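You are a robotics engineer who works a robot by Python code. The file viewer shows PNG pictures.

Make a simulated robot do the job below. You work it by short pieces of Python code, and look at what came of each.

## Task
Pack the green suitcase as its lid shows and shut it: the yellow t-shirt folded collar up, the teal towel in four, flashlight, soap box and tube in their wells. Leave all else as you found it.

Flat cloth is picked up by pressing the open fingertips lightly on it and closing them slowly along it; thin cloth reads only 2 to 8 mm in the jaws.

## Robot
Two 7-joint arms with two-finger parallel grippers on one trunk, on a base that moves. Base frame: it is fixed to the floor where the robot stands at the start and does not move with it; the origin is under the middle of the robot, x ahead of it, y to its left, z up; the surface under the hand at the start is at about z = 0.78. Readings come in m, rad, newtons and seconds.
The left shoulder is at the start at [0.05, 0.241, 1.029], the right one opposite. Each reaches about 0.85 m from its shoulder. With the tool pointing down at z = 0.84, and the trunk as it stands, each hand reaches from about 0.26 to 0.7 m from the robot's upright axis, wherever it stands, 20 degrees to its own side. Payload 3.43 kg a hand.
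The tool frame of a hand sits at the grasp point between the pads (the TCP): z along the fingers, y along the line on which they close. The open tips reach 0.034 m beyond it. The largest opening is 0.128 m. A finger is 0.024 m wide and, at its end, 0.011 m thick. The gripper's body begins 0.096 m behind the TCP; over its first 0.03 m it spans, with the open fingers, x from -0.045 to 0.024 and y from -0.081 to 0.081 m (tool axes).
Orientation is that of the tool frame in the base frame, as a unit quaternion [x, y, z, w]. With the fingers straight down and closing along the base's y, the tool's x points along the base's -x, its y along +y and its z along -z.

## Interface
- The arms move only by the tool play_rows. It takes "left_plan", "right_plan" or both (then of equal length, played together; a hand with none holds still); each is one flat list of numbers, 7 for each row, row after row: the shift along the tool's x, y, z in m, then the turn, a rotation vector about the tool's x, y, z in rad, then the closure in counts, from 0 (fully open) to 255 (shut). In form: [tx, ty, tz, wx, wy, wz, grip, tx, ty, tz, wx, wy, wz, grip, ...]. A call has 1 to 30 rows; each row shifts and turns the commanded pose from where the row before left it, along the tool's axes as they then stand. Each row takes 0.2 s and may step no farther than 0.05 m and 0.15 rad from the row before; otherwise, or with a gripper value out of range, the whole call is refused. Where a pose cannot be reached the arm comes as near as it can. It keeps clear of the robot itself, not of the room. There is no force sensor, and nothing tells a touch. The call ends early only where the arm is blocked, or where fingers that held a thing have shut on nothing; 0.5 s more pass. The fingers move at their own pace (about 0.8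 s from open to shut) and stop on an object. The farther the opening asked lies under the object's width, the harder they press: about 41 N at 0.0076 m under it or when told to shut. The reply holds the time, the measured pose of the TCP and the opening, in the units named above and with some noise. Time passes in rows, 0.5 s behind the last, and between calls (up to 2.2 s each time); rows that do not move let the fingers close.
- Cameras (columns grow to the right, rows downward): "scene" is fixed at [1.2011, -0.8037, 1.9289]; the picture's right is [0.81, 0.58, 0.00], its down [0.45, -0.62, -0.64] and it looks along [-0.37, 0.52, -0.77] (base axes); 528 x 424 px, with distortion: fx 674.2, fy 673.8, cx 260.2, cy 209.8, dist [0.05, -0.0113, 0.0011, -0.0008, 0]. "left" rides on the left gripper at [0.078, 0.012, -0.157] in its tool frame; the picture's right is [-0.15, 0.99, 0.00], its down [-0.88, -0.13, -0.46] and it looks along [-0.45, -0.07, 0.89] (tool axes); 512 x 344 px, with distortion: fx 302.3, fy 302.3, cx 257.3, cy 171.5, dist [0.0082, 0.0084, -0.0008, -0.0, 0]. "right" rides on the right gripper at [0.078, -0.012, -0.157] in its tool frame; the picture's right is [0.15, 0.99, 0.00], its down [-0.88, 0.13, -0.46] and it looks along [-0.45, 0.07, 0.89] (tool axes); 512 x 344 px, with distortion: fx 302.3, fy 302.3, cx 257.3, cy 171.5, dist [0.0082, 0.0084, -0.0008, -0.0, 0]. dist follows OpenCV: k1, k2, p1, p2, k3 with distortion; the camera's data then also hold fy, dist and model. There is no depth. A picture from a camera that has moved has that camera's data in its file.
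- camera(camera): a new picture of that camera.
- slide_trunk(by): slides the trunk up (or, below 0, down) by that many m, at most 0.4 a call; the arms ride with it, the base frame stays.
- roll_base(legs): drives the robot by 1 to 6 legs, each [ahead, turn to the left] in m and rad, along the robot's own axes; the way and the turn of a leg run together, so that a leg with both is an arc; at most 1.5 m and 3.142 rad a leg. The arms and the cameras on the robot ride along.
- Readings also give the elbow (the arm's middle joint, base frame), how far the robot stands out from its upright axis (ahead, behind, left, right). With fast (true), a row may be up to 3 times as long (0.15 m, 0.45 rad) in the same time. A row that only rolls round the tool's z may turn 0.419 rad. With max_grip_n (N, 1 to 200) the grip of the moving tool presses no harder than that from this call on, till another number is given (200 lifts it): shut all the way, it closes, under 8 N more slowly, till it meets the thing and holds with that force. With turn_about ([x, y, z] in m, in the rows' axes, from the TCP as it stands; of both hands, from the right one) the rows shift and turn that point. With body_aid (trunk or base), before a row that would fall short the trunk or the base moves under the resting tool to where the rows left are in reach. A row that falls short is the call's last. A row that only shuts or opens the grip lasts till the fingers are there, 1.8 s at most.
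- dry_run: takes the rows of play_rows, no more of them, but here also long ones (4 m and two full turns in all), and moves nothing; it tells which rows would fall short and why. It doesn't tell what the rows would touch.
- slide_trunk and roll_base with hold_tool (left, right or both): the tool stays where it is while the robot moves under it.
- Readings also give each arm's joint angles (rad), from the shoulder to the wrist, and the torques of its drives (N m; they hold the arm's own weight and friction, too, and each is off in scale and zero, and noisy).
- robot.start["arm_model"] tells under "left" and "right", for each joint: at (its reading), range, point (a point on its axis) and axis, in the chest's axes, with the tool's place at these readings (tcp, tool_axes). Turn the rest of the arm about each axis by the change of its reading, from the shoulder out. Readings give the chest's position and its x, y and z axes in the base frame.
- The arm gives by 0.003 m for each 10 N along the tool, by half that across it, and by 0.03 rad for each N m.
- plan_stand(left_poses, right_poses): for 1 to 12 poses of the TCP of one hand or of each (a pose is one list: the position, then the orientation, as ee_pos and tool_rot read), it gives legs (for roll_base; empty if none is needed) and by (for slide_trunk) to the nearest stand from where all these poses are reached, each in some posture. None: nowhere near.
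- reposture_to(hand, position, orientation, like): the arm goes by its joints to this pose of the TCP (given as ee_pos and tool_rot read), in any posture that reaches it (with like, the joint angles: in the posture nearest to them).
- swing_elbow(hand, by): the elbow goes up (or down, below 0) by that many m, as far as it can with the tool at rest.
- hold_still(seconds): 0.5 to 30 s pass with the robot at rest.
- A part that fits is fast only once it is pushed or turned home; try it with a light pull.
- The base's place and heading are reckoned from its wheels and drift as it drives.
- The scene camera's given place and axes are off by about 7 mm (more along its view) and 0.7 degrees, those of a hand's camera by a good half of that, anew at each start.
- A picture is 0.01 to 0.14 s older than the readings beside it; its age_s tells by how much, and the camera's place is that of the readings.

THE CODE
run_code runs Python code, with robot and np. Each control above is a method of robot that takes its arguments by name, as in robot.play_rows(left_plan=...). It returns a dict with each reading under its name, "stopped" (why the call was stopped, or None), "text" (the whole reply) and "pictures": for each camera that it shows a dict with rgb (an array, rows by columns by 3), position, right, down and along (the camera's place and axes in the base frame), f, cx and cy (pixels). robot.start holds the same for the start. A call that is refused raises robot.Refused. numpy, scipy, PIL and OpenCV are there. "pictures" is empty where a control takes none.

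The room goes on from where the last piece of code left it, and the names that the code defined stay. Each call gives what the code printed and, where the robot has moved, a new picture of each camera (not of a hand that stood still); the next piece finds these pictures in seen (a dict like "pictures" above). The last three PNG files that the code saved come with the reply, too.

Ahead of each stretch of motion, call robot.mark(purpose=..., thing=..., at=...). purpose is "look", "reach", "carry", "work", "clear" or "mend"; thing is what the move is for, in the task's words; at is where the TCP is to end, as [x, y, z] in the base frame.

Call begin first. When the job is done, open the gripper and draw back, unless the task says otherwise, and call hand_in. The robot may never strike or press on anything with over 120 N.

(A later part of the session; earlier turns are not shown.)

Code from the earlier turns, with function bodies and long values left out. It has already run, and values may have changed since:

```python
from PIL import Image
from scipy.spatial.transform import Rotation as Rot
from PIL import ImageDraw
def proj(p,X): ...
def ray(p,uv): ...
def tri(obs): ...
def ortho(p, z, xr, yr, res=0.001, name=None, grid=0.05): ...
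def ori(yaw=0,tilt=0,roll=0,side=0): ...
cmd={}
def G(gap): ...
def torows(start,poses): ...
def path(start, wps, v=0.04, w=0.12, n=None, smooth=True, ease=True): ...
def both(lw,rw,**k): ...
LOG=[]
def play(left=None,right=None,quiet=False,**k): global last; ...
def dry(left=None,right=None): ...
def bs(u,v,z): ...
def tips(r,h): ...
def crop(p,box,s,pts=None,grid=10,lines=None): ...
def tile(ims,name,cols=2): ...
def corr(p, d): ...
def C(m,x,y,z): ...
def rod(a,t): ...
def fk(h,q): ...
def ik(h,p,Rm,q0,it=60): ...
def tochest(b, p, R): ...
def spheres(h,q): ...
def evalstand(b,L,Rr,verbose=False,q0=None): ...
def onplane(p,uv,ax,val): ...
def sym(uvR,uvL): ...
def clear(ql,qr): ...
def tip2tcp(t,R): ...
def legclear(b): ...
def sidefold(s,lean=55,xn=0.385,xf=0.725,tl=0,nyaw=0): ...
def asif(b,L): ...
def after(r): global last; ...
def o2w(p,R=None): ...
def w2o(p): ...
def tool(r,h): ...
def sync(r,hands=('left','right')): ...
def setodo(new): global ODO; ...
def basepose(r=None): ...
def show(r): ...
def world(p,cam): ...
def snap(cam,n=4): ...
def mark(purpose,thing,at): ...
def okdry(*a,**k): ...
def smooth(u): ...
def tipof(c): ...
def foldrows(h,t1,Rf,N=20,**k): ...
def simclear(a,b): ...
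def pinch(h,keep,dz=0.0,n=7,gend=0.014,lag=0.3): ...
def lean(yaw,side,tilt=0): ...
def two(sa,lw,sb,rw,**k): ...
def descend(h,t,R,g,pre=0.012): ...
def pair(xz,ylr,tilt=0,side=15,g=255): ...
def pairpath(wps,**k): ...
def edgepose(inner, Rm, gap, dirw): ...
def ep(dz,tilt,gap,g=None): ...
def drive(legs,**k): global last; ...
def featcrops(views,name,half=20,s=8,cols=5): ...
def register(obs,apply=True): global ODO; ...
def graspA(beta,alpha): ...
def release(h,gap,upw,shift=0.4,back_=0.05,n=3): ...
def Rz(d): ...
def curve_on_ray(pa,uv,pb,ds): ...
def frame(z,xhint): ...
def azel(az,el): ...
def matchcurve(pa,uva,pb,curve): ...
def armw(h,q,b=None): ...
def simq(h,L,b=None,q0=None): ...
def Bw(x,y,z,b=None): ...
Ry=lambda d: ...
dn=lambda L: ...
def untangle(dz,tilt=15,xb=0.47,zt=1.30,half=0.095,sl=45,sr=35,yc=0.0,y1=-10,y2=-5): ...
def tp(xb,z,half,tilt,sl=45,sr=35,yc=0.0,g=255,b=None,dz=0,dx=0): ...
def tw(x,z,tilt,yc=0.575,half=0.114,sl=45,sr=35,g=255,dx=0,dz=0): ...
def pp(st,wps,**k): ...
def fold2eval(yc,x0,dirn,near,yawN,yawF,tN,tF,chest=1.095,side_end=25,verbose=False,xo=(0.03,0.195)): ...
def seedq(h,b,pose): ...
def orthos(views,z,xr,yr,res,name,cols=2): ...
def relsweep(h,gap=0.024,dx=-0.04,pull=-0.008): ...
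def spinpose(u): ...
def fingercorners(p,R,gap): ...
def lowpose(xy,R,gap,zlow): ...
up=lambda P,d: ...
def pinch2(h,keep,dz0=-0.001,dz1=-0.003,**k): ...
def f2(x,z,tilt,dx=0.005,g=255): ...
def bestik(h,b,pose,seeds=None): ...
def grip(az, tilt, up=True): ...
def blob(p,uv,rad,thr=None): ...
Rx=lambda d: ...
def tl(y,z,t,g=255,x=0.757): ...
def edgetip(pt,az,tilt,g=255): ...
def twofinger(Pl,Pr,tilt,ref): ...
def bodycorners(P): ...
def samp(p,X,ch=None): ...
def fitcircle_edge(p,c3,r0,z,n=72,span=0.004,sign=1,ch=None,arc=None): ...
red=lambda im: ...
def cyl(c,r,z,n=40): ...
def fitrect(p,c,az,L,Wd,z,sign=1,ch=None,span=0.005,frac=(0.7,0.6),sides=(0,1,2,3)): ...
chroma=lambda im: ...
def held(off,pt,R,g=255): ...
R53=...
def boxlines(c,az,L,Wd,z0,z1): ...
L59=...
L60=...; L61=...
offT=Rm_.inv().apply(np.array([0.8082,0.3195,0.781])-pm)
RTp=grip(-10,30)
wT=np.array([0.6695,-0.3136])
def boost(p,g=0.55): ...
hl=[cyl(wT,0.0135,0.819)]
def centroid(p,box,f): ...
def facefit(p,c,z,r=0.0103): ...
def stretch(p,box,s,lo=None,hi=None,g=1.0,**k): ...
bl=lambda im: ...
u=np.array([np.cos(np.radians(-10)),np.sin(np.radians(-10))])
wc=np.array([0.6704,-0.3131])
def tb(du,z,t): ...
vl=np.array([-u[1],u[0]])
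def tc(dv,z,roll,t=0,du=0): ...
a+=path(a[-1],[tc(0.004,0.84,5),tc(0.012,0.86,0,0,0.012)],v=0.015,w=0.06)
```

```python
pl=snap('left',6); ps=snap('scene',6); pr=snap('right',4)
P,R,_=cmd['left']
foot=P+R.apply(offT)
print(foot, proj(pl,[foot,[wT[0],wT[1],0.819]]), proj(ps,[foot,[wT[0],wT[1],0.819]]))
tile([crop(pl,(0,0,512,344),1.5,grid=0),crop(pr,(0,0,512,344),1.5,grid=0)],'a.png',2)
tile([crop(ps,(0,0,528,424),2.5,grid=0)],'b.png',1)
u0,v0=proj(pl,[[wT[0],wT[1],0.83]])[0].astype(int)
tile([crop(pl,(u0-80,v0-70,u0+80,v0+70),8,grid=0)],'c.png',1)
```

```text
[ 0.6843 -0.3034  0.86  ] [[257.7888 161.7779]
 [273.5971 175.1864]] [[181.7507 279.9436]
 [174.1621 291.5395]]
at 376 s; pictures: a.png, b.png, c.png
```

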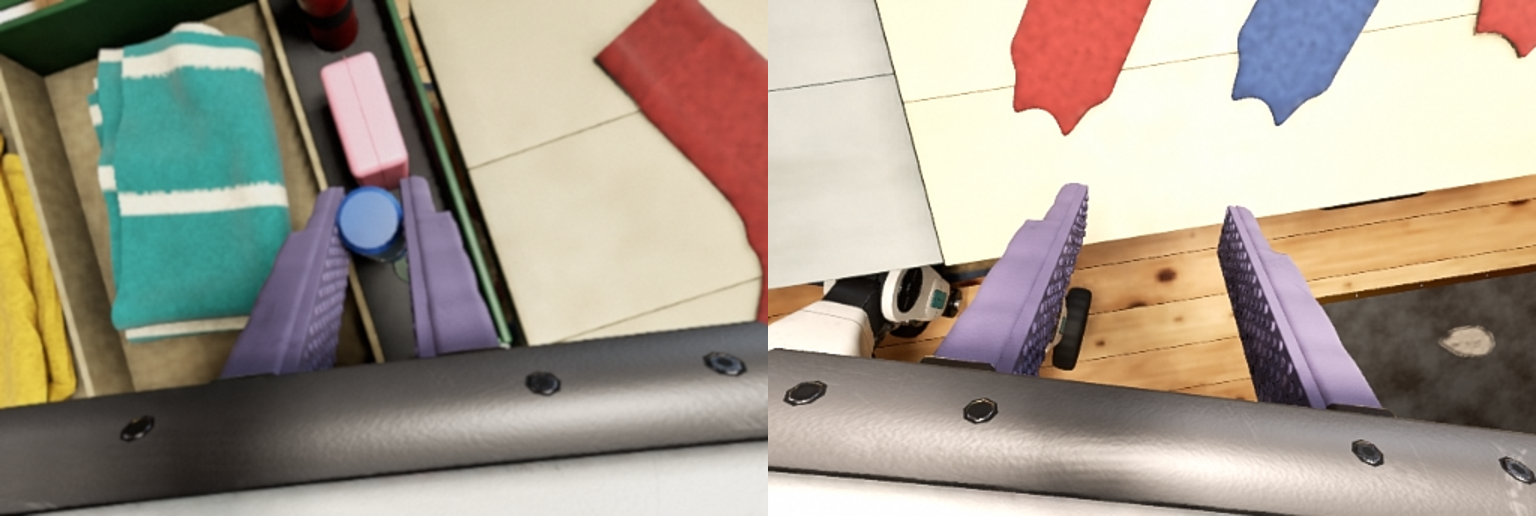

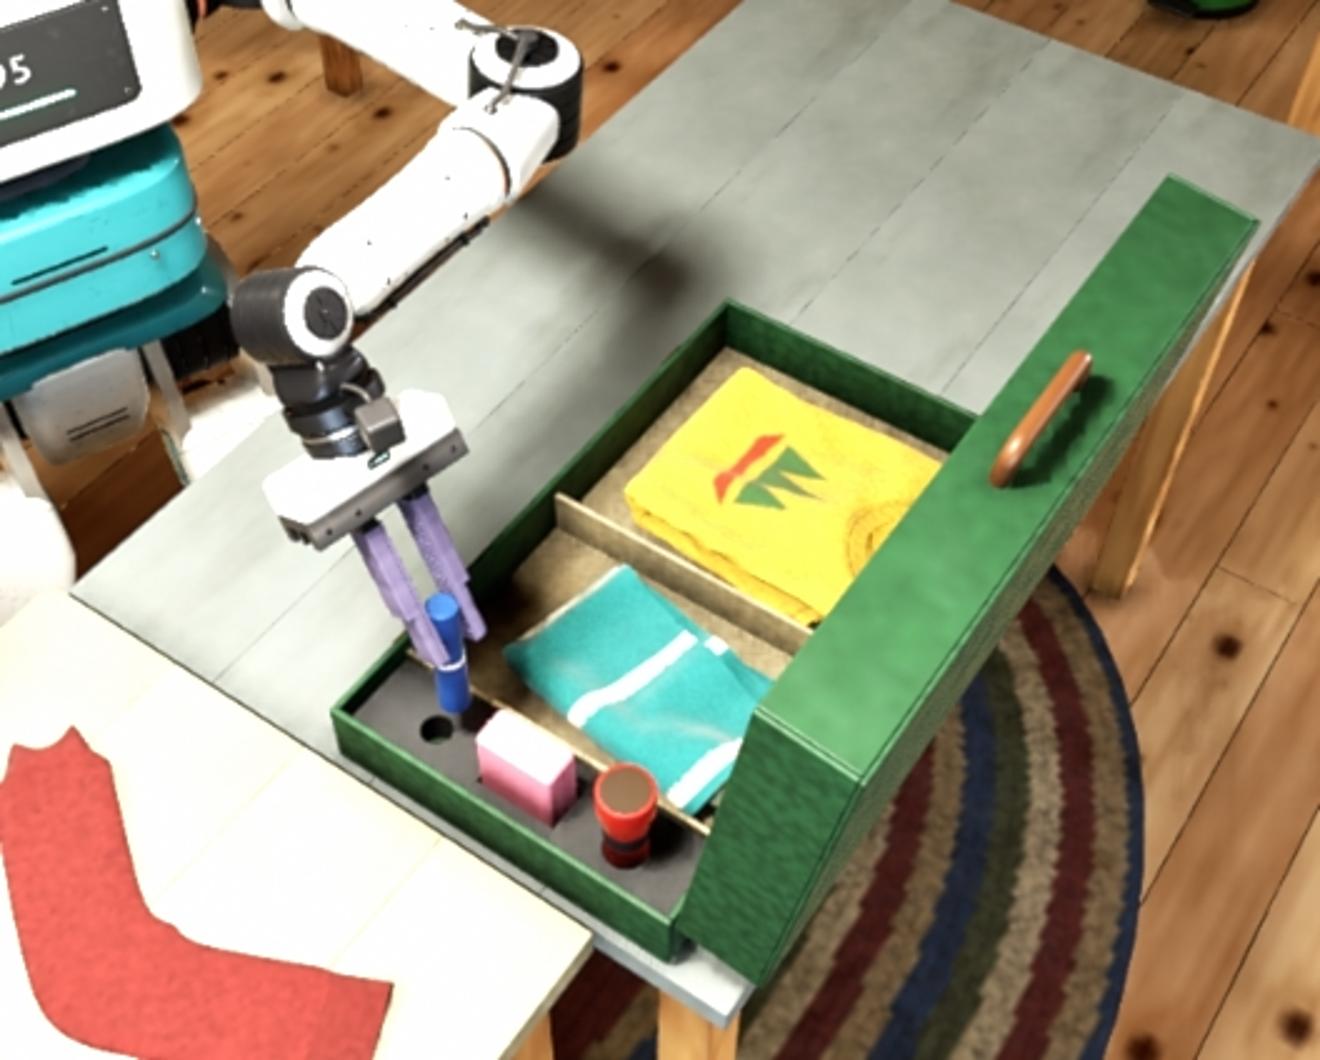

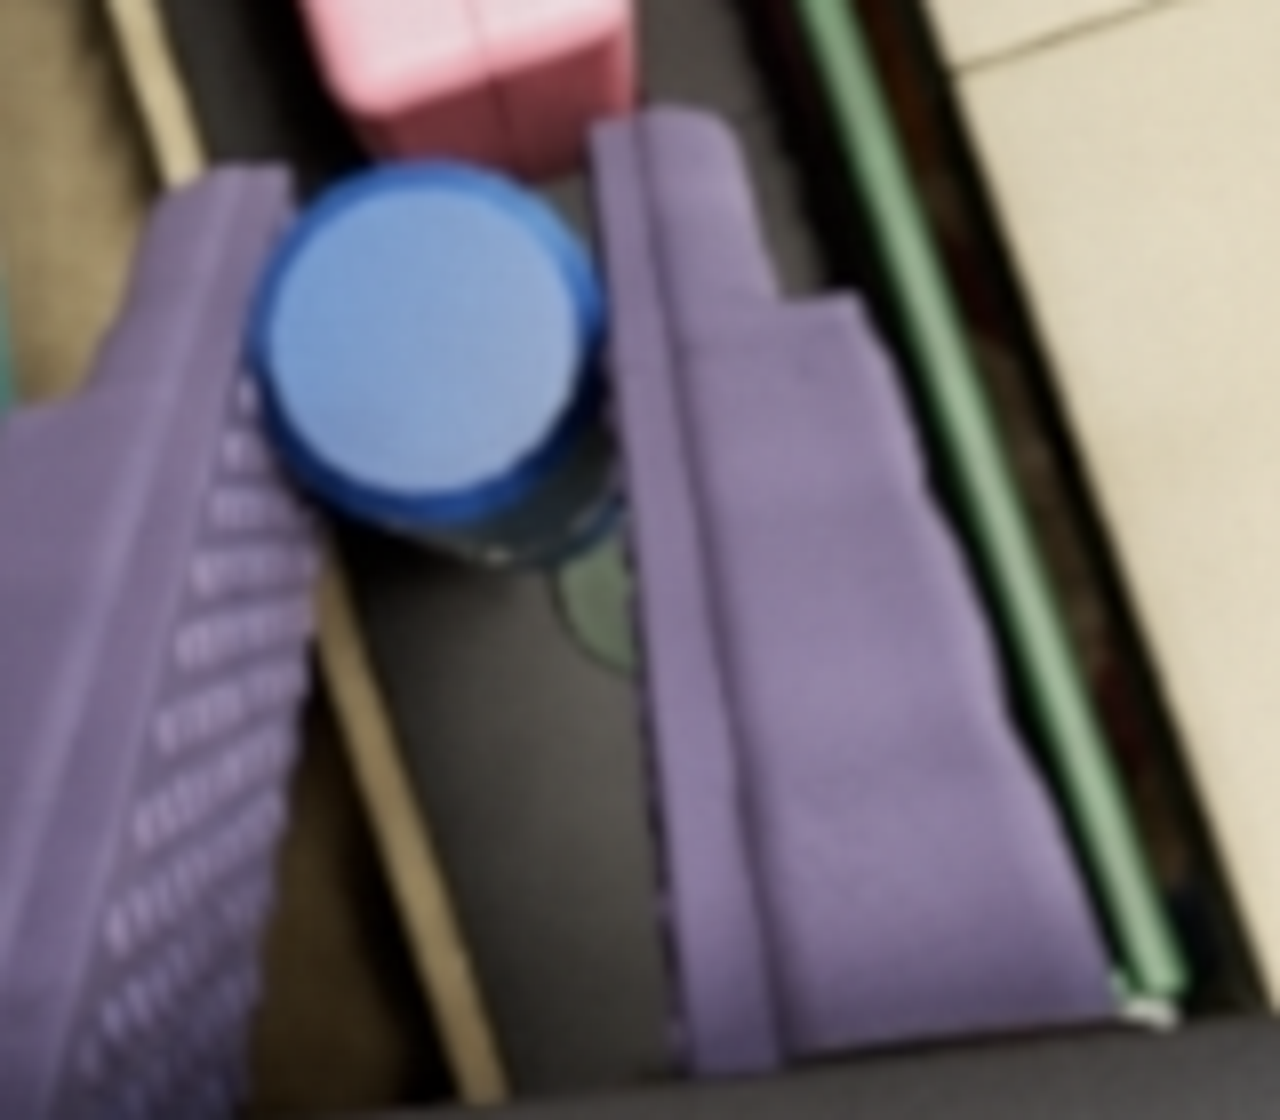

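```python
print(len(LOG))
for r in LOG[-26:]:
    P_,R_=tool(r,'left'); f_=P_+R_.apply(offT)
    ax=R_.apply(RTp.inv().apply([0,0,1]))
    print(round(r.get('time',r.get('t',0)),1) if ('time' in r or 't' in r) else '', f_.round(4), (ax[:2]*57.3).round(1), r.get('left_opening',r.get('left_gripper_opening')), r['stopped'])
print([k for k in LOG[-1].keys()])
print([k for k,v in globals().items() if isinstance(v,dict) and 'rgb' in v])
```

```text
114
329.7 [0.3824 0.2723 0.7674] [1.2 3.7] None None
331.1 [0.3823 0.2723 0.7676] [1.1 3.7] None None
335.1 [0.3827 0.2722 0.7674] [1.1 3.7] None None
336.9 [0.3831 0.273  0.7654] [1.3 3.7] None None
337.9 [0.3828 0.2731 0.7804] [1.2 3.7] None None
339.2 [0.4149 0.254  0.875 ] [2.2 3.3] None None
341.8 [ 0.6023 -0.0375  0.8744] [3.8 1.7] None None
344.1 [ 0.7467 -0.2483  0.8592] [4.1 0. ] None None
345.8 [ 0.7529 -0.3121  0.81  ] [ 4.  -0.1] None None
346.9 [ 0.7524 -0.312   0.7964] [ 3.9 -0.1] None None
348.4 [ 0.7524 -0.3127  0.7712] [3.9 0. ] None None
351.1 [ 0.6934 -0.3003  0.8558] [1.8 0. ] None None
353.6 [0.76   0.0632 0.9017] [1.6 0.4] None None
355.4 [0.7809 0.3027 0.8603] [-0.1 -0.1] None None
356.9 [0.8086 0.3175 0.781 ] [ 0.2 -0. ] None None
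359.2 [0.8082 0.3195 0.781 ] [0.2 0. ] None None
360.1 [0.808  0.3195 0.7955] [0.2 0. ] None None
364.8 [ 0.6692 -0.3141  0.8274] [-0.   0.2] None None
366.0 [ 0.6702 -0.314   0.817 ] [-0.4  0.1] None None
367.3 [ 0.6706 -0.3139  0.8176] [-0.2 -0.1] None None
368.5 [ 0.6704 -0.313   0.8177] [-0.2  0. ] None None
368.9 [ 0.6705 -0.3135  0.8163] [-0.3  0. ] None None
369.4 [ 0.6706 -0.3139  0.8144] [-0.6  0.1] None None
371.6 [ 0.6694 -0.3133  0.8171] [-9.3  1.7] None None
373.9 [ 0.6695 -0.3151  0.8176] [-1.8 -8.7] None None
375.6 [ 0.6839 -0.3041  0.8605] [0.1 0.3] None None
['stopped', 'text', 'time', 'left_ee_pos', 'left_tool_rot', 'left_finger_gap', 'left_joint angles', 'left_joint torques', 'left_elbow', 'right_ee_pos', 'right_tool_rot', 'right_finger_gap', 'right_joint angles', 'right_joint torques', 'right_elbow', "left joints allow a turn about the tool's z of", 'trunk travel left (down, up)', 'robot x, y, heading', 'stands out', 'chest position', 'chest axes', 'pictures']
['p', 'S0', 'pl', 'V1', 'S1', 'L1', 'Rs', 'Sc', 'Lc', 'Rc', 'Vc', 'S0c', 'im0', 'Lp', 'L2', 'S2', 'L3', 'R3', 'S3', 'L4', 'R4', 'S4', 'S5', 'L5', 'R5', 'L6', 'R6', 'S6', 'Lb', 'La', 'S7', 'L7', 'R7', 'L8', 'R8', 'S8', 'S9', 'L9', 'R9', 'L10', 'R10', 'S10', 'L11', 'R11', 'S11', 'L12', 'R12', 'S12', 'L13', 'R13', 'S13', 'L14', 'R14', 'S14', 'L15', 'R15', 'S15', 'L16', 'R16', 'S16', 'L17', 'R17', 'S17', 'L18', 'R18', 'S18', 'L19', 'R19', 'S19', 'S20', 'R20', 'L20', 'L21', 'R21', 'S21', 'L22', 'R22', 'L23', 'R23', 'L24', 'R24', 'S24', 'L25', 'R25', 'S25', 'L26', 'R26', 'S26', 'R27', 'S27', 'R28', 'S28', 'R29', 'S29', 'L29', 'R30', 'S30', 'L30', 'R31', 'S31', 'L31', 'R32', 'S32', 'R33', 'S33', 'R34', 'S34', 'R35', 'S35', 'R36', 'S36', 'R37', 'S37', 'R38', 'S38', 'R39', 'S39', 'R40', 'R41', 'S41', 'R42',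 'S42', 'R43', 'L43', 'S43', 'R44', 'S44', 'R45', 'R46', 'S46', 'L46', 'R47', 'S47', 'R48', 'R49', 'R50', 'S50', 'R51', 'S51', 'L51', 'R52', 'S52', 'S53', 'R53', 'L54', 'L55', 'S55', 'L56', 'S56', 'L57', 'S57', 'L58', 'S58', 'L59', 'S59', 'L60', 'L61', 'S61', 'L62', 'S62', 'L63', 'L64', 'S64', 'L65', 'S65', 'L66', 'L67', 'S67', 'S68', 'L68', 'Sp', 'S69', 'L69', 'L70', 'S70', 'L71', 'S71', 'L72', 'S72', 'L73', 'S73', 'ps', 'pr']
at 376 s; pictures: none, as the robot has not moved
```

```python
ims=[]
for nm in ['S67','S68','S69','S70','S71','S72','S73','ps']:
    q=globals()[nm]
    im=crop(q,(158,268,194,304),11,grid=0)
    a=np.asarray(im).astype(float); a=255*(a/255)**0.6
    im=Image.fromarray(a.astype(np.uint8)); ImageDraw.Draw(im).text((4,4),nm,fill=(255,0,255))
    ims.append(im)
tile(ims,'a.png',4)
ims=[]
for nm in ['L66','L67','L68','L69','L70','L71','L72','L73']:
    q=globals()[nm]
    im=crop(q,(215,110,315,210),4,grid=0)
    a=np.asarray(im).astype(float); a=255*(a/255)**0.6
    im=Image.fromarray(a.astype(np.uint8)); ImageDraw.Draw(im).text((4,4),nm,fill=(255,0,255))
    ims.append(im)
tile(ims,'b.png',4)
for r in LOG[-10:]: print(r['time'],r['left_finger_gap'],np.round(r['left_joint torques'],1))
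```

```text
360.1 0.023 [ 9.3  4.5  5.8  0.2 -0.5 -0.5  0. ]
364.8 0.023 [14.7  2.1  6.6  0.7 -0.8 -0.2  0. ]
366.0 0.023 [11.2  1.5  3.3  0.6  0.3  0.2  0. ]
367.3 0.023 [12.1  1.8  5.   0.7 -0.2 -0.2  0.1]
368.5 0.023 [12.2  1.6  4.4  0.3 -0.3 -0.2  0.1]
368.9 0.023 [10.4  1.7  3.3  0.2  0.  -0.2  0.1]
369.4 0.023 [ 8.4  2.8  2.   0.7  0.6 -0.1  0.1]
371.6 0.023 [10.6  1.8  4.4  0.4  0.3 -0.2  0. ]
373.9 0.023 [11.4  1.7  4.2  0.1 -0.1 -1.   0.2]
375.6 0.023 [15.1  1.8  6.5  0.8 -0.8 -0.2  0.1]
at 376 s; pictures: a.png, b.png
```

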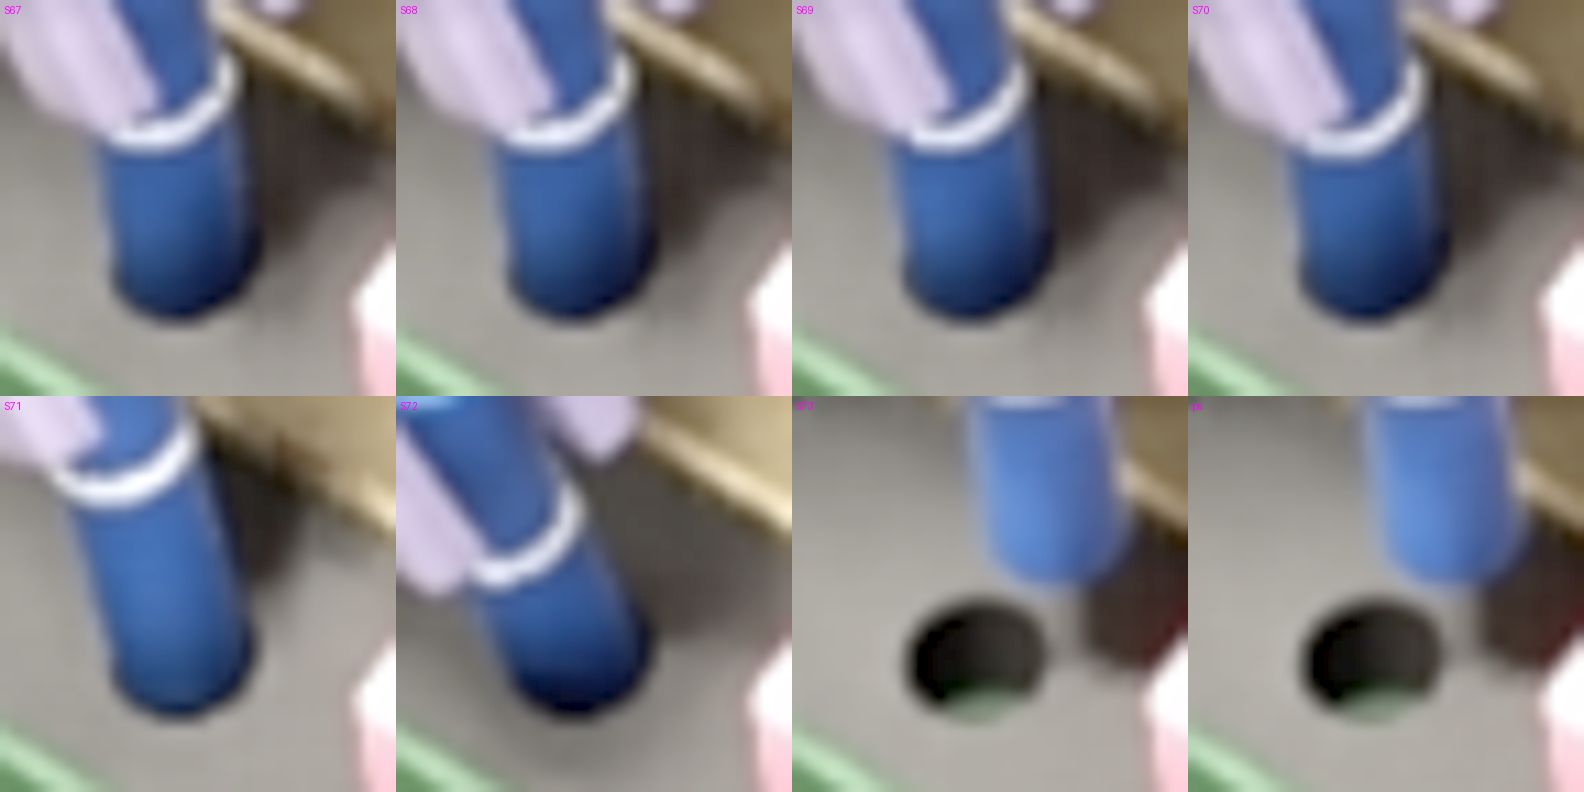

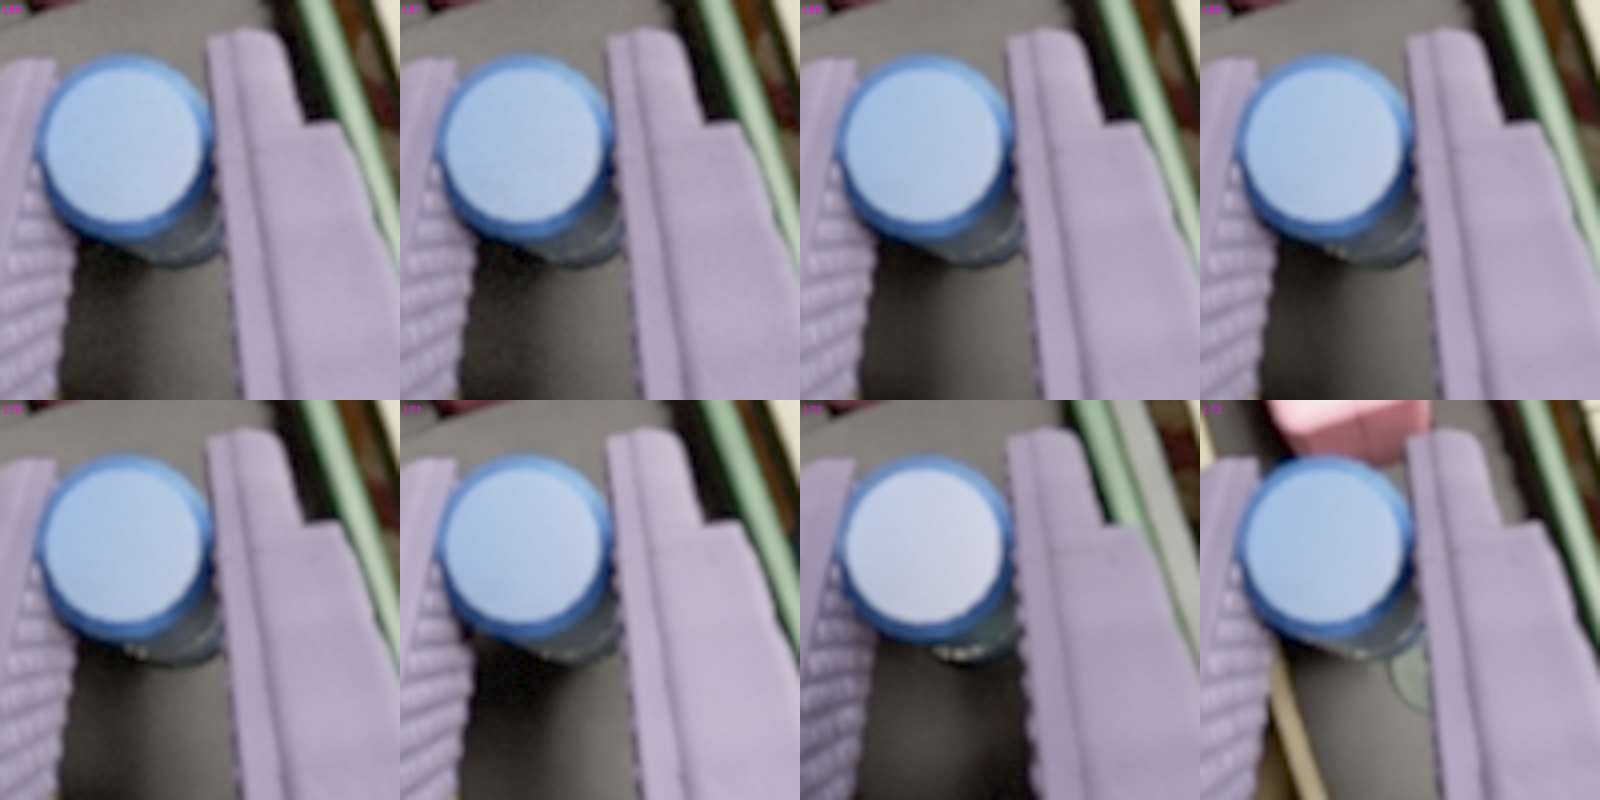

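```python
for r in LOG[-20:-14]: print(r['time'],r['left_finger_gap'],np.round(r['left_joint torques'],1))
ims=[]
for nm in ['L58','L59','L60','L61','L62','L63','L64','L65']:
    q=globals()[nm]
    im=crop(q,(0,0,512,344),0.78,grid=0); ImageDraw.Draw(im).text((4,4),nm,fill=(255,0,255))
    ims.append(im)
for nm in ['R48','R49','R50','R51','R52','R53','L54','L55']:
    q=globals()[nm]
    im=crop(q,(0,0,512,344),0.78,grid=0); ImageDraw.Draw(im).text((4,4),nm,fill=(255,0,255))
    ims.append(im)
tile(ims,'a.png',4)
im=crop(ps,(155,255,285,365),10,grid=0); a=np.asarray(im).astype(float); a=255*(a/255)**0.6
Image.fromarray(a.astype(np.uint8)).save('b.png')
```

```text
341.8 0.0338 [11.5  2.4  6.3 -0.  -0.8  0.1 -0. ]
344.1 0.0338 [17.8  2.8  6.1  0.9 -0.7 -0.4 -0. ]
345.8 0.0338 [18.1  1.4  4.9  1.  -0.7 -0.3  0. ]
346.9 0.0338 [17.9  1.9  4.8  1.2 -0.8 -0.4 -0. ]
348.4 0.0338 [17.3  1.8  4.5  0.7 -0.5 -0.3 -0. ]
351.1 0.0598 [16.   1.8  6.3  1.  -0.6 -0.1 -0. ]
at 376 s; pictures: a.png, b.png
```

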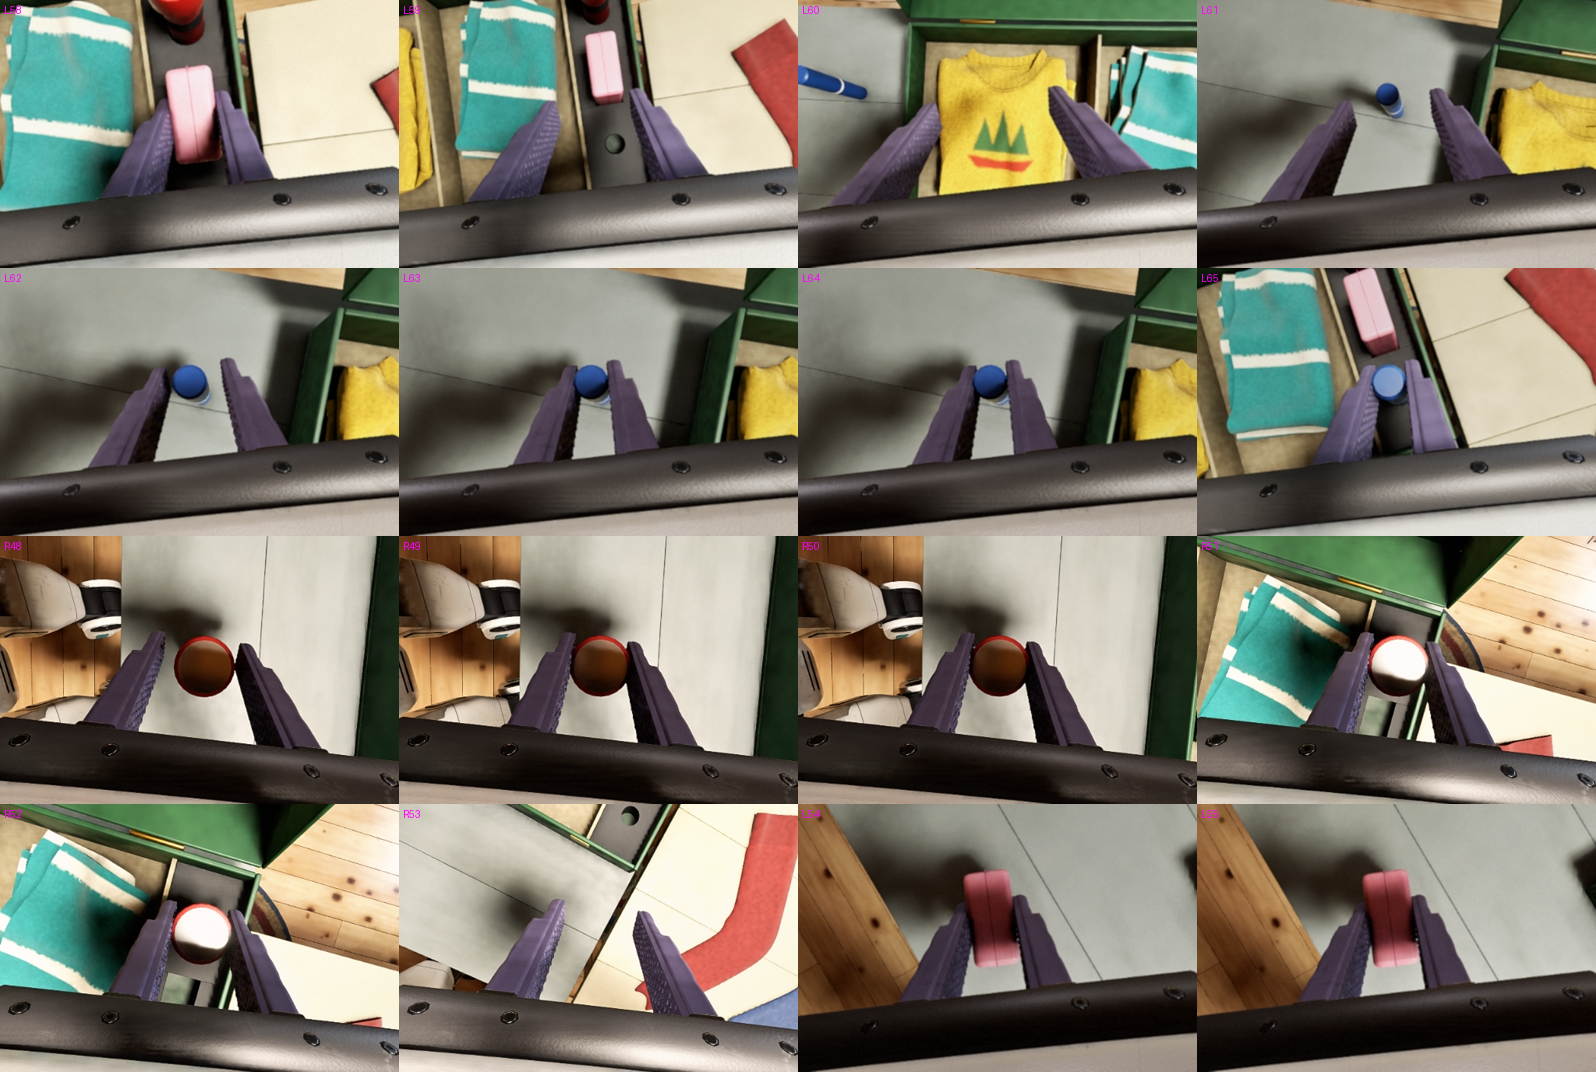

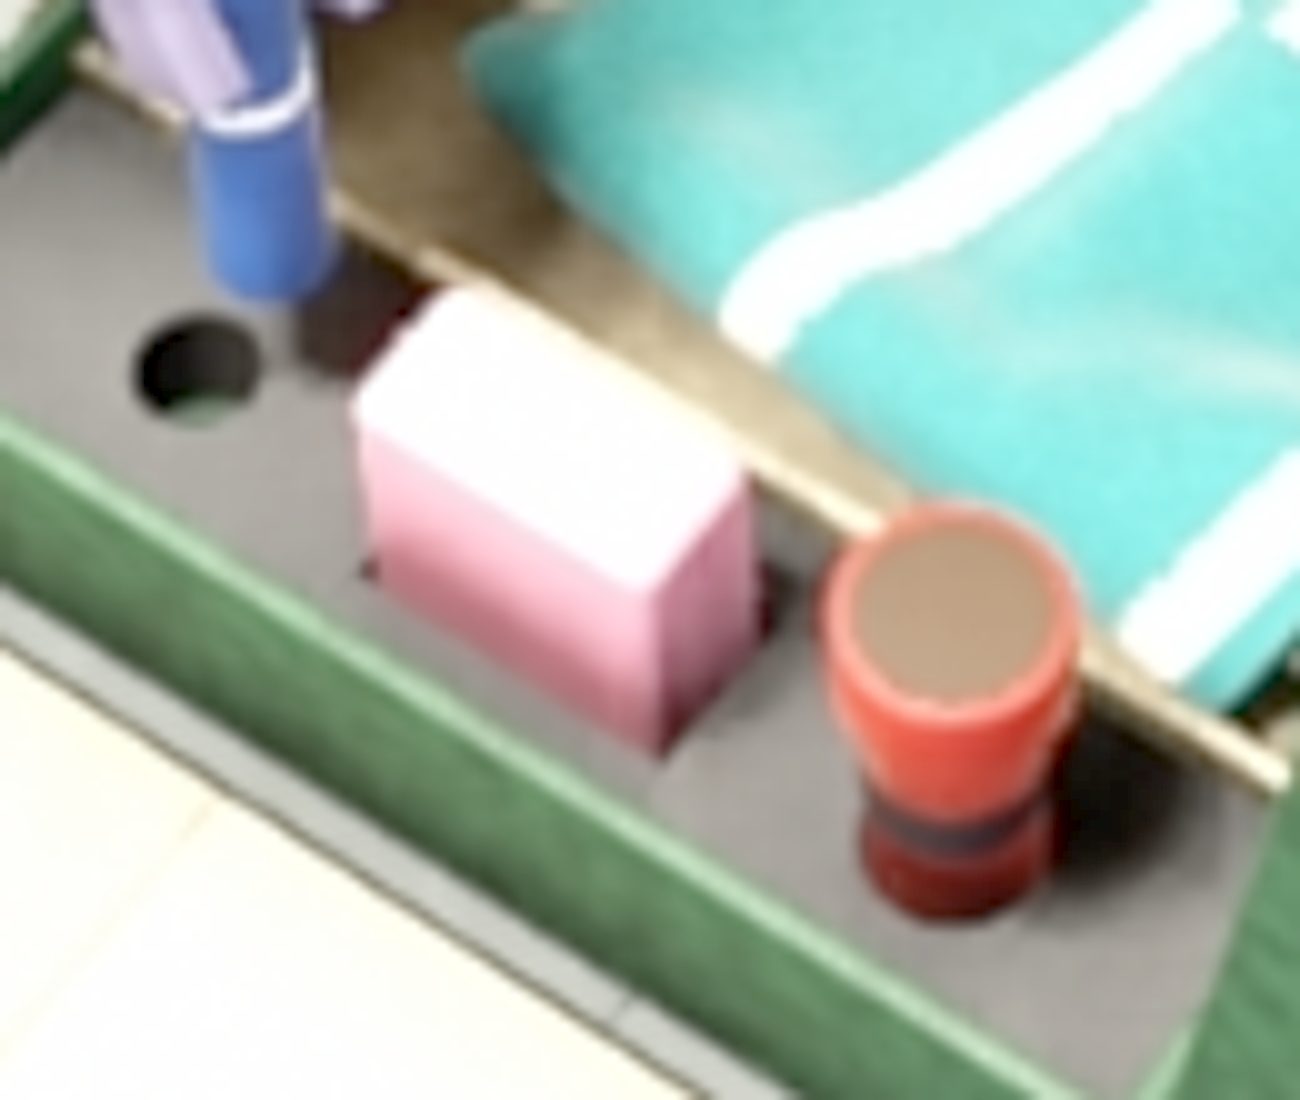

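```python
def gm(im,g=0.6):
    a=np.asarray(im).astype(float); return Image.fromarray((255*(a/255)**g).astype(np.uint8))
tile([gm(crop(L60,(0,70,110,150),7,grid=10)),gm(crop(L61,(210,90,290,170),7,grid=10)),gm(crop(L59,(240,150,320,230),7,grid=10)),gm(crop(R53,(250,0,340,60),8,grid=10))],'a.png',2)
for nm in ['L60','L61','L59','R53']: print(nm,np.round(globals()[nm]['position'],3))
# which pictures show the standing tube best?
T0=np.array([0.8082,0.3195,0.781])
res=[]
for k,v in list(globals().items()):
    if isinstance(v,dict) and 'rgb' in v and k[0] in 'LR':
        try:
            uv=proj(v,[T0,T0+[0,0,0.12]]); d=(T0+[0,0,0.06]-np.array(v['position']))@np.array(v['along'])
            if d>0 and (uv[:,0]>0).all() and (uv[:,0]<512).all() and (uv[:,1]>0).all() and (uv[:,1]<240).all(): res.append((round(d,3),k,uv.round().tolist()))
        except Exception as e: pass
for a in sorted(res): print(a)
```

```text
L60 [0.747 0.046 1.179]
L61 [0.763 0.281 1.138]
L59 [ 0.679 -0.315  1.134]
R53 [ 0.55  -0.309  1.202]
(np.float64(0.219), 'L62', [[257.0, 162.0], [240.0, 145.0]])
(np.float64(0.219), 'L63', [[259.0, 162.0], [244.0, 145.0]])
(np.float64(0.233), 'L64', [[260.0, 162.0], [247.0, 147.0]])
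(np.float64(0.3), 'L61', [[254.0, 141.0], [243.0, 119.0]])
(np.float64(0.519), 'R32', [[139.0, 73.0], [68.0, 58.0]])
(np.float64(0.519), 'R33', [[137.0, 73.0], [63.0, 58.0]])
(np.float64(0.601), 'L18', [[373.0, 132.0], [426.0, 167.0]])
(np.float64(0.604), 'L17', [[271.0, 105.0], [297.0, 154.0]])
(np.float64(0.721), 'R10', [[358.0, 59.0], [395.0, 55.0]])
(np.float64(0.781), 'R11', [[178.0, 122.0], [163.0, 152.0]])
(np.float64(0.781), 'R12', [[178.0, 122.0], [163.0, 152.0]])
(np.float64(0.781), 'R13', [[178.0, 122.0], [163.0, 152.0]])
at 376 s; pictures: a.png
```

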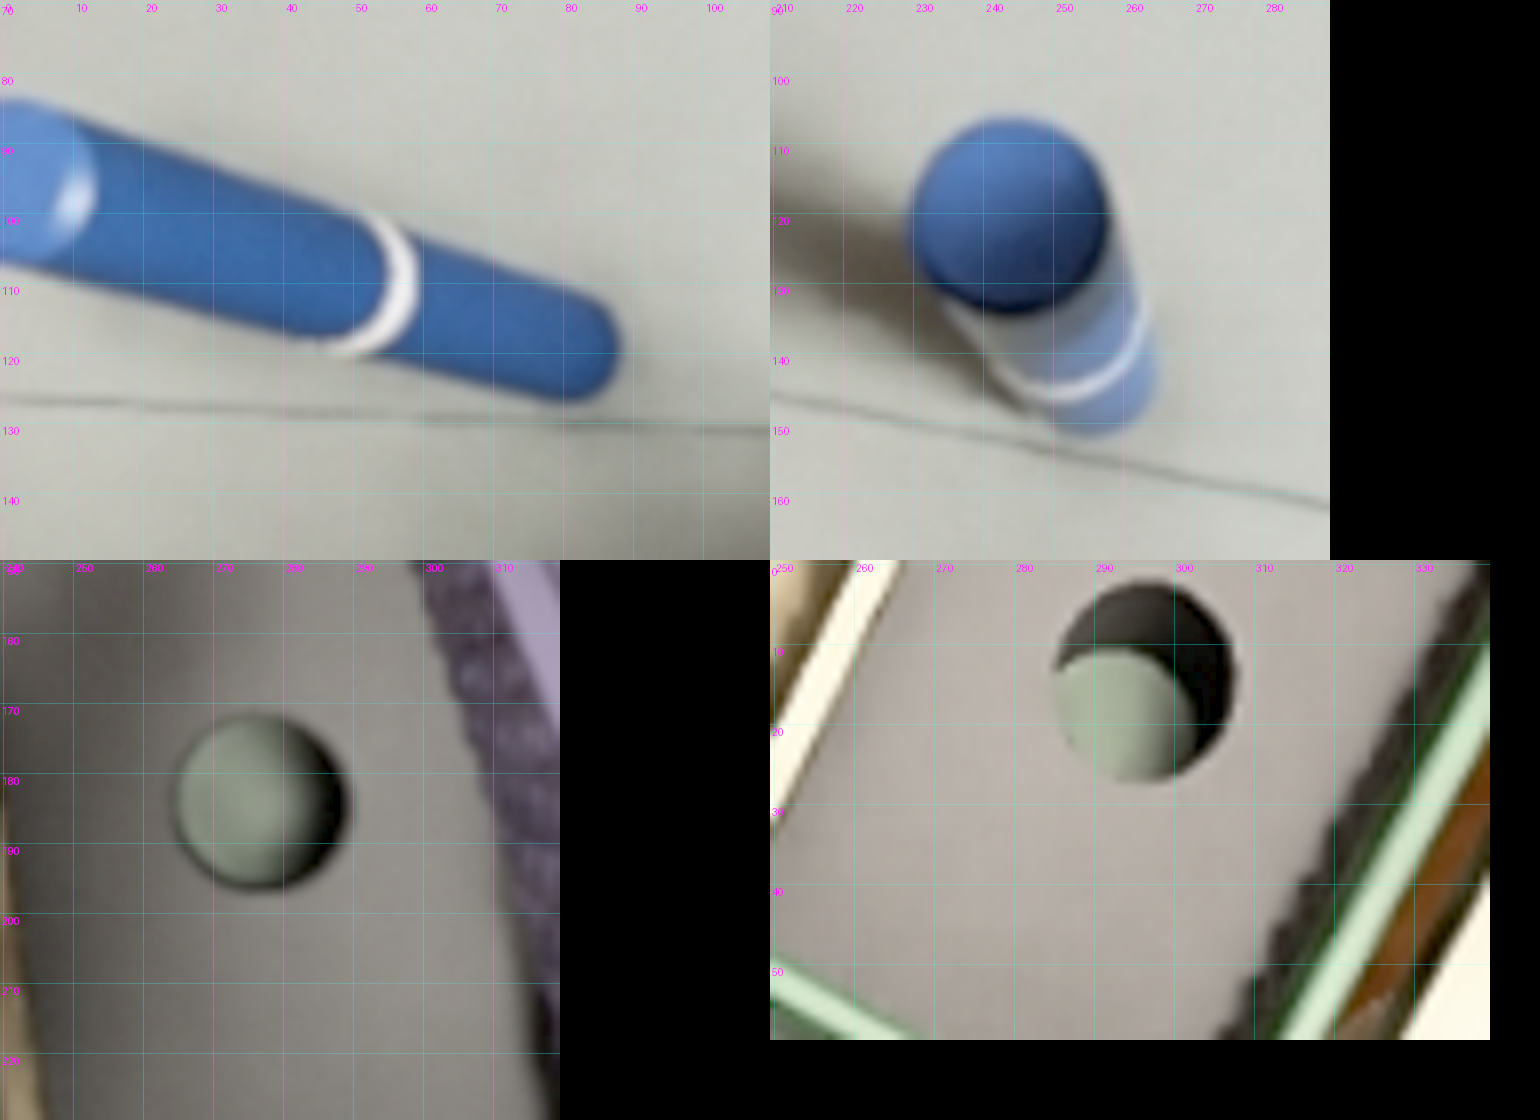

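```python
def circ(c,r,n=40,R=None):
    t=np.linspace(0,2*np.pi,n); X=np.c_[r*np.cos(t),r*np.sin(t),0*t]
    if R is not None: X=R.apply(X)
    return X+np.array(c)
ims=[]
for nm in ['L66','L67','L68','L69','L70','pl']:
    q=globals()[nm]
    im=crop(q,(236,150,284,194),11,grid=0)
    a=np.asarray(im).astype(float); a=255*np.clip((a-8)/(110-8),0,1)**0.8
    im=Image.fromarray(a.astype(np.uint8)); d=ImageDraw.Draw(im); d.text((4,4),nm,fill=(255,0,255))
    for u_,v_ in proj(q,circ([wT[0],wT[1],0.819],0.0135,25)):
        x,y=(u_-236+.5)*11,(v_-150+.5)*11; d.ellipse([x-1.5,y-1.5,x+1.5,y+1.5],fill=(255,0,0))
    ims.append(im)
tile(ims,'a.png',3)
```

```text
at 376 s; pictures: a.png
```

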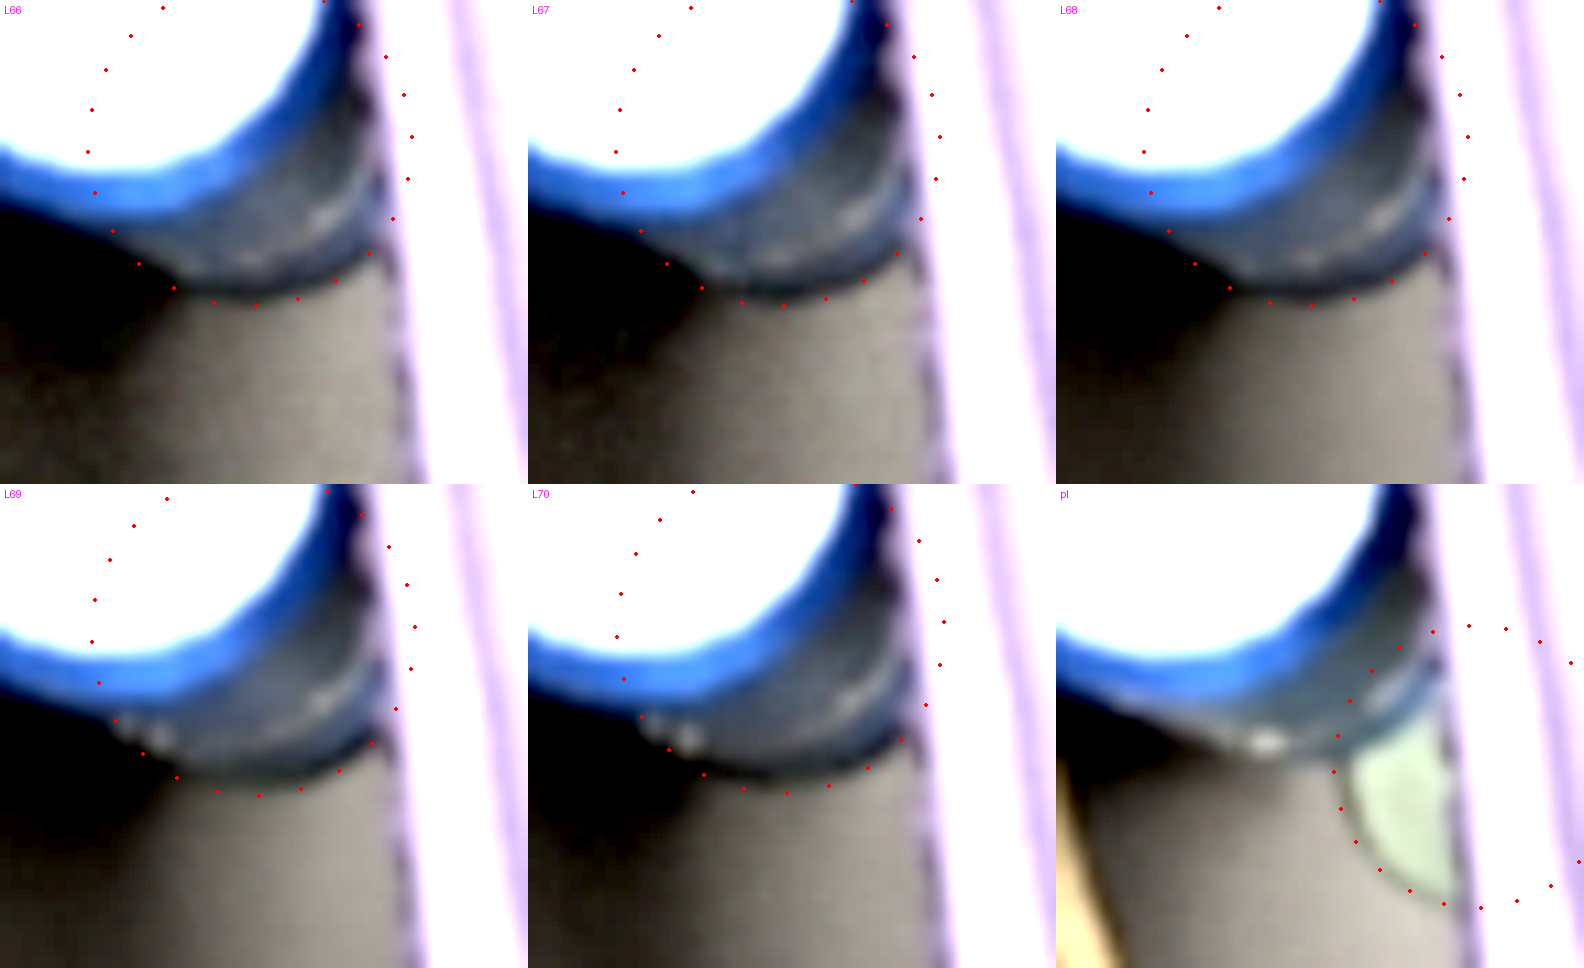

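```python
for r in LOG[-40:-24]:
    P_,R_=tool(r,'right')
    print(r['time'],np.round(r['right_ee_pos'],4),r['right_finger_gap'],np.round(r['right_joint torques'],1),r['stopped'])
print(LOG[-3]['text'])
```

```text
300.1 [ 0.77   -0.0927  0.8259] 0.0 [16.   1.3  3.8  0.1 -0.3 -0.4  0. ] None
302.6 [ 0.7109 -0.1497  0.9519] 0.0598 [16.8  0.2  6.5 -0.  -0.2 -0.3 -0. ] None
304.6 [ 0.7826 -0.1539  0.8309] 0.1231 [15.8 -0.1  4.4 -0.9 -0.6 -0.2 -0. ] None
306.1 [ 0.7867 -0.1401  0.8289] 0.0932 [16.  -0.1  2.9 -0.7 -0.6 -0.2  0. ] None
307.9 [ 0.7049 -0.1596  0.9762] 0.0904 [16.6  0.3  7.  -0.1 -0.3 -0.3 -0. ] None
312.4 [ 0.3281 -0.1306  0.9716] 0.0752 [ 9.4  0.4  5.6 -0.9 -0.1 -0.4 -0. ] None
313.7 [ 0.3314 -0.1097  0.9025] 0.0583 [ 9.9  1.2  5.5  1.  -0.2 -0.6  0. ] None
315.6 [ 0.3316 -0.1097  0.9025] 0.0428 [ 9.8  0.9  5.7  0.9 -0.1 -0.5 -0. ] None
317.1 [ 0.3982 -0.1445  0.9933] 0.0324 [ 9.4  1.3  5.8 -0.9 -0.3 -0.5 -0. ] stopped in row 5 (right hand): the held thing left the tool; the commanded pose is now the measured one
319.4 [ 0.3984 -0.1449  0.9937] 0.0 [10.   0.6  6.1 -1.2 -0.2 -0.4 -0. ] None
322.1 [ 0.3336 -0.1079  0.8931] 0.0616 [ 9.3  1.4  5.6  1.5 -0.2 -0.5  0. ] None
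323.4 [ 0.3336 -0.1079  0.893 ] 0.0425 [10.   0.8  5.7  0.9 -0.1 -0.5 -0. ] None
324.2 [ 0.3334 -0.1082  0.9077] 0.0425 [10.1  0.4  6.3  0.8 -0.2 -0.5 -0.1] None
328.7 [ 0.7924 -0.2943  0.9455] 0.0425 [17.4  1.3  5.4  0.8 -0.2 -0.6  0. ] None
329.7 [ 0.793  -0.295   0.9225] 0.0425 [17.4  0.7  5.4  0.3 -0.2 -0.6  0. ] None
331.1 [ 0.7931 -0.295   0.8989] 0.0425 [15.   0.6  4.7  0.6 -0.  -0.4 -0.1] None
time: 371.6
left_ee_pos: [0.5864, -0.3033, 0.9233]
left_tool_rot: [0.937, -0.092, 0.336, 0.033]
left_finger_gap: 0.023
left_joint angles: [1.456, 0.361, -1.606, 1.693, -2.379, 1.491, 1.573]
left_joint torques: [10.6, 1.83, 4.4, 0.45, 0.32, -0.25, 0.04]
left_elbow: [0.464, 0.025, 1.126]
right_ee_pos: [0.2765, -0.5558, 1.0329]
right_tool_rot: [0.981, -0.143, 0.13, 0.018]
right_finger_gap: 0.0598
right_joint angles: [1.688, 1.227, -1.316, 2.258, -1.52, 1.674, 0.942]
right_joint torques: [7.42, 0.09, 5.81, -1.6, -0.22, -0.28, -0.03]
right_elbow: [-0.017, -0.708, 1.18]
left joints allow a turn about the tool's z of: [5.061, -1.745]
trunk travel left (down, up): [-0.333, 0.068]
robot x, y, heading: [0.0171, -0.1537, -0.381]
stands out: [0.62, 0.28, 0.39, 0.59]
chest position: [0.0192, -0.1553, 1.1607]
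chest axes: [[0.9285, -0.3713, 0.0009], [0.3713, 0.9285, 0.0001], [-0.0009, 0.0003, 1.0]]
at 376 s; pictures: none, as the robot has not moved
```

```python
xy=(0.6705,-0.3130)
a=path('left',[held(offT,(xy[0]+0.001,xy[1]+0.0007,0.838),RTp),held(offT,(*xy,0.826),RTp)],v=0.014)
b=path(a[-1],[held(offT,(*xy,0.811),RTp)],v=0.004,ease=False)
print(len(a),len(b),okdry(a+b,None))
mark('mend','tube',held(offT,(*xy,0.787),RTp)[0])
r=play(a+b,quiet=True)
def ft(r):
    P_,R_=tool(r,'left'); ax=R_.apply(RTp.inv().apply([0,0,1]))
    print(r['time'],(P_+R_.apply(offT)).round(4),(ax[:2]*57.3).round(1),r['left_finger_gap'],np.round(r['left_joint torques'],1),r['stopped'])
ft(r)
```

```text
every row is in reach
4 4 True
377.4 [ 0.6698 -0.3141  0.8167] [-0.1  0.3] 0.023 [10.5  2.6  3.9  0.1 -0.1 -0.2  0. ] None
at 377 s; pictures: scene, left
```

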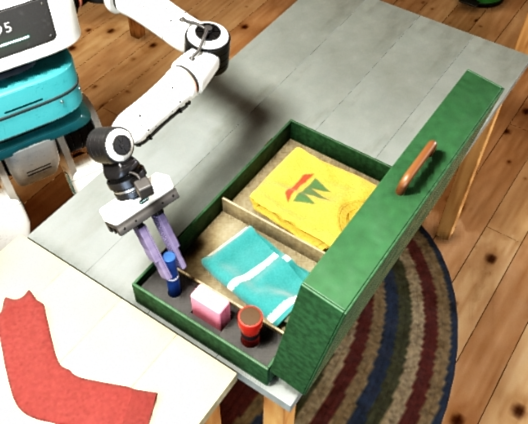

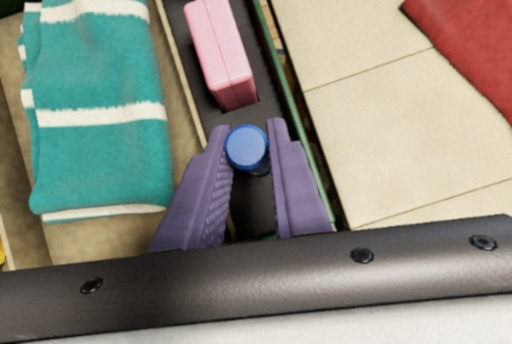

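```python
c0=np.array([0.6708,-0.3126]); N=22
rows=[]
for i in range(1,N+1):
    s=i/N; rad=0.0012+0.0030*s; th=2*np.pi*2.4*s+np.pi/2
    az=-10+11*(1-np.cos(2*np.pi*s*0.75))
    q_=c0+rad*np.array([np.cos(th),np.sin(th)])
    rows.append(held(offT,(q_[0],q_[1],0.8140),grip(az,30)))
print(okdry(rows,None), az, q_)
mark('mend','tube',held(offT,(*xy,0.787),RTp)[0])
r=play(rows,quiet=True)
def ft(r):
    P_,R_=tool(r,'left'); ax=R_.apply(RTp.inv().apply([0,0,1]))
    print(r['time'],(P_+R_.apply(offT)).round(4),(ax[:2]*57.3).round(1),r['left_finger_gap'],np.round(r['left_joint torques'],1),r['stopped'])
ft(r)
L74=snap('left'); S74=snap('scene')
tile([gm(crop(S74,(150,250,200,304),12,grid=0)),gm(crop(L74,(215,110,315,210),6.4,grid=0))],'a.png',2)
```

```text
every row is in reach
True 1.0000000000000018 [ 0.6683 -0.316 ]
382.3 [ 0.6686 -0.3143  0.8151] [-0.5 -0.3] 0.023 [13.3  1.1  5.7  1.6 -0.  -0.5  0. ] None
at 382 s; pictures: scene, left, a.png
```

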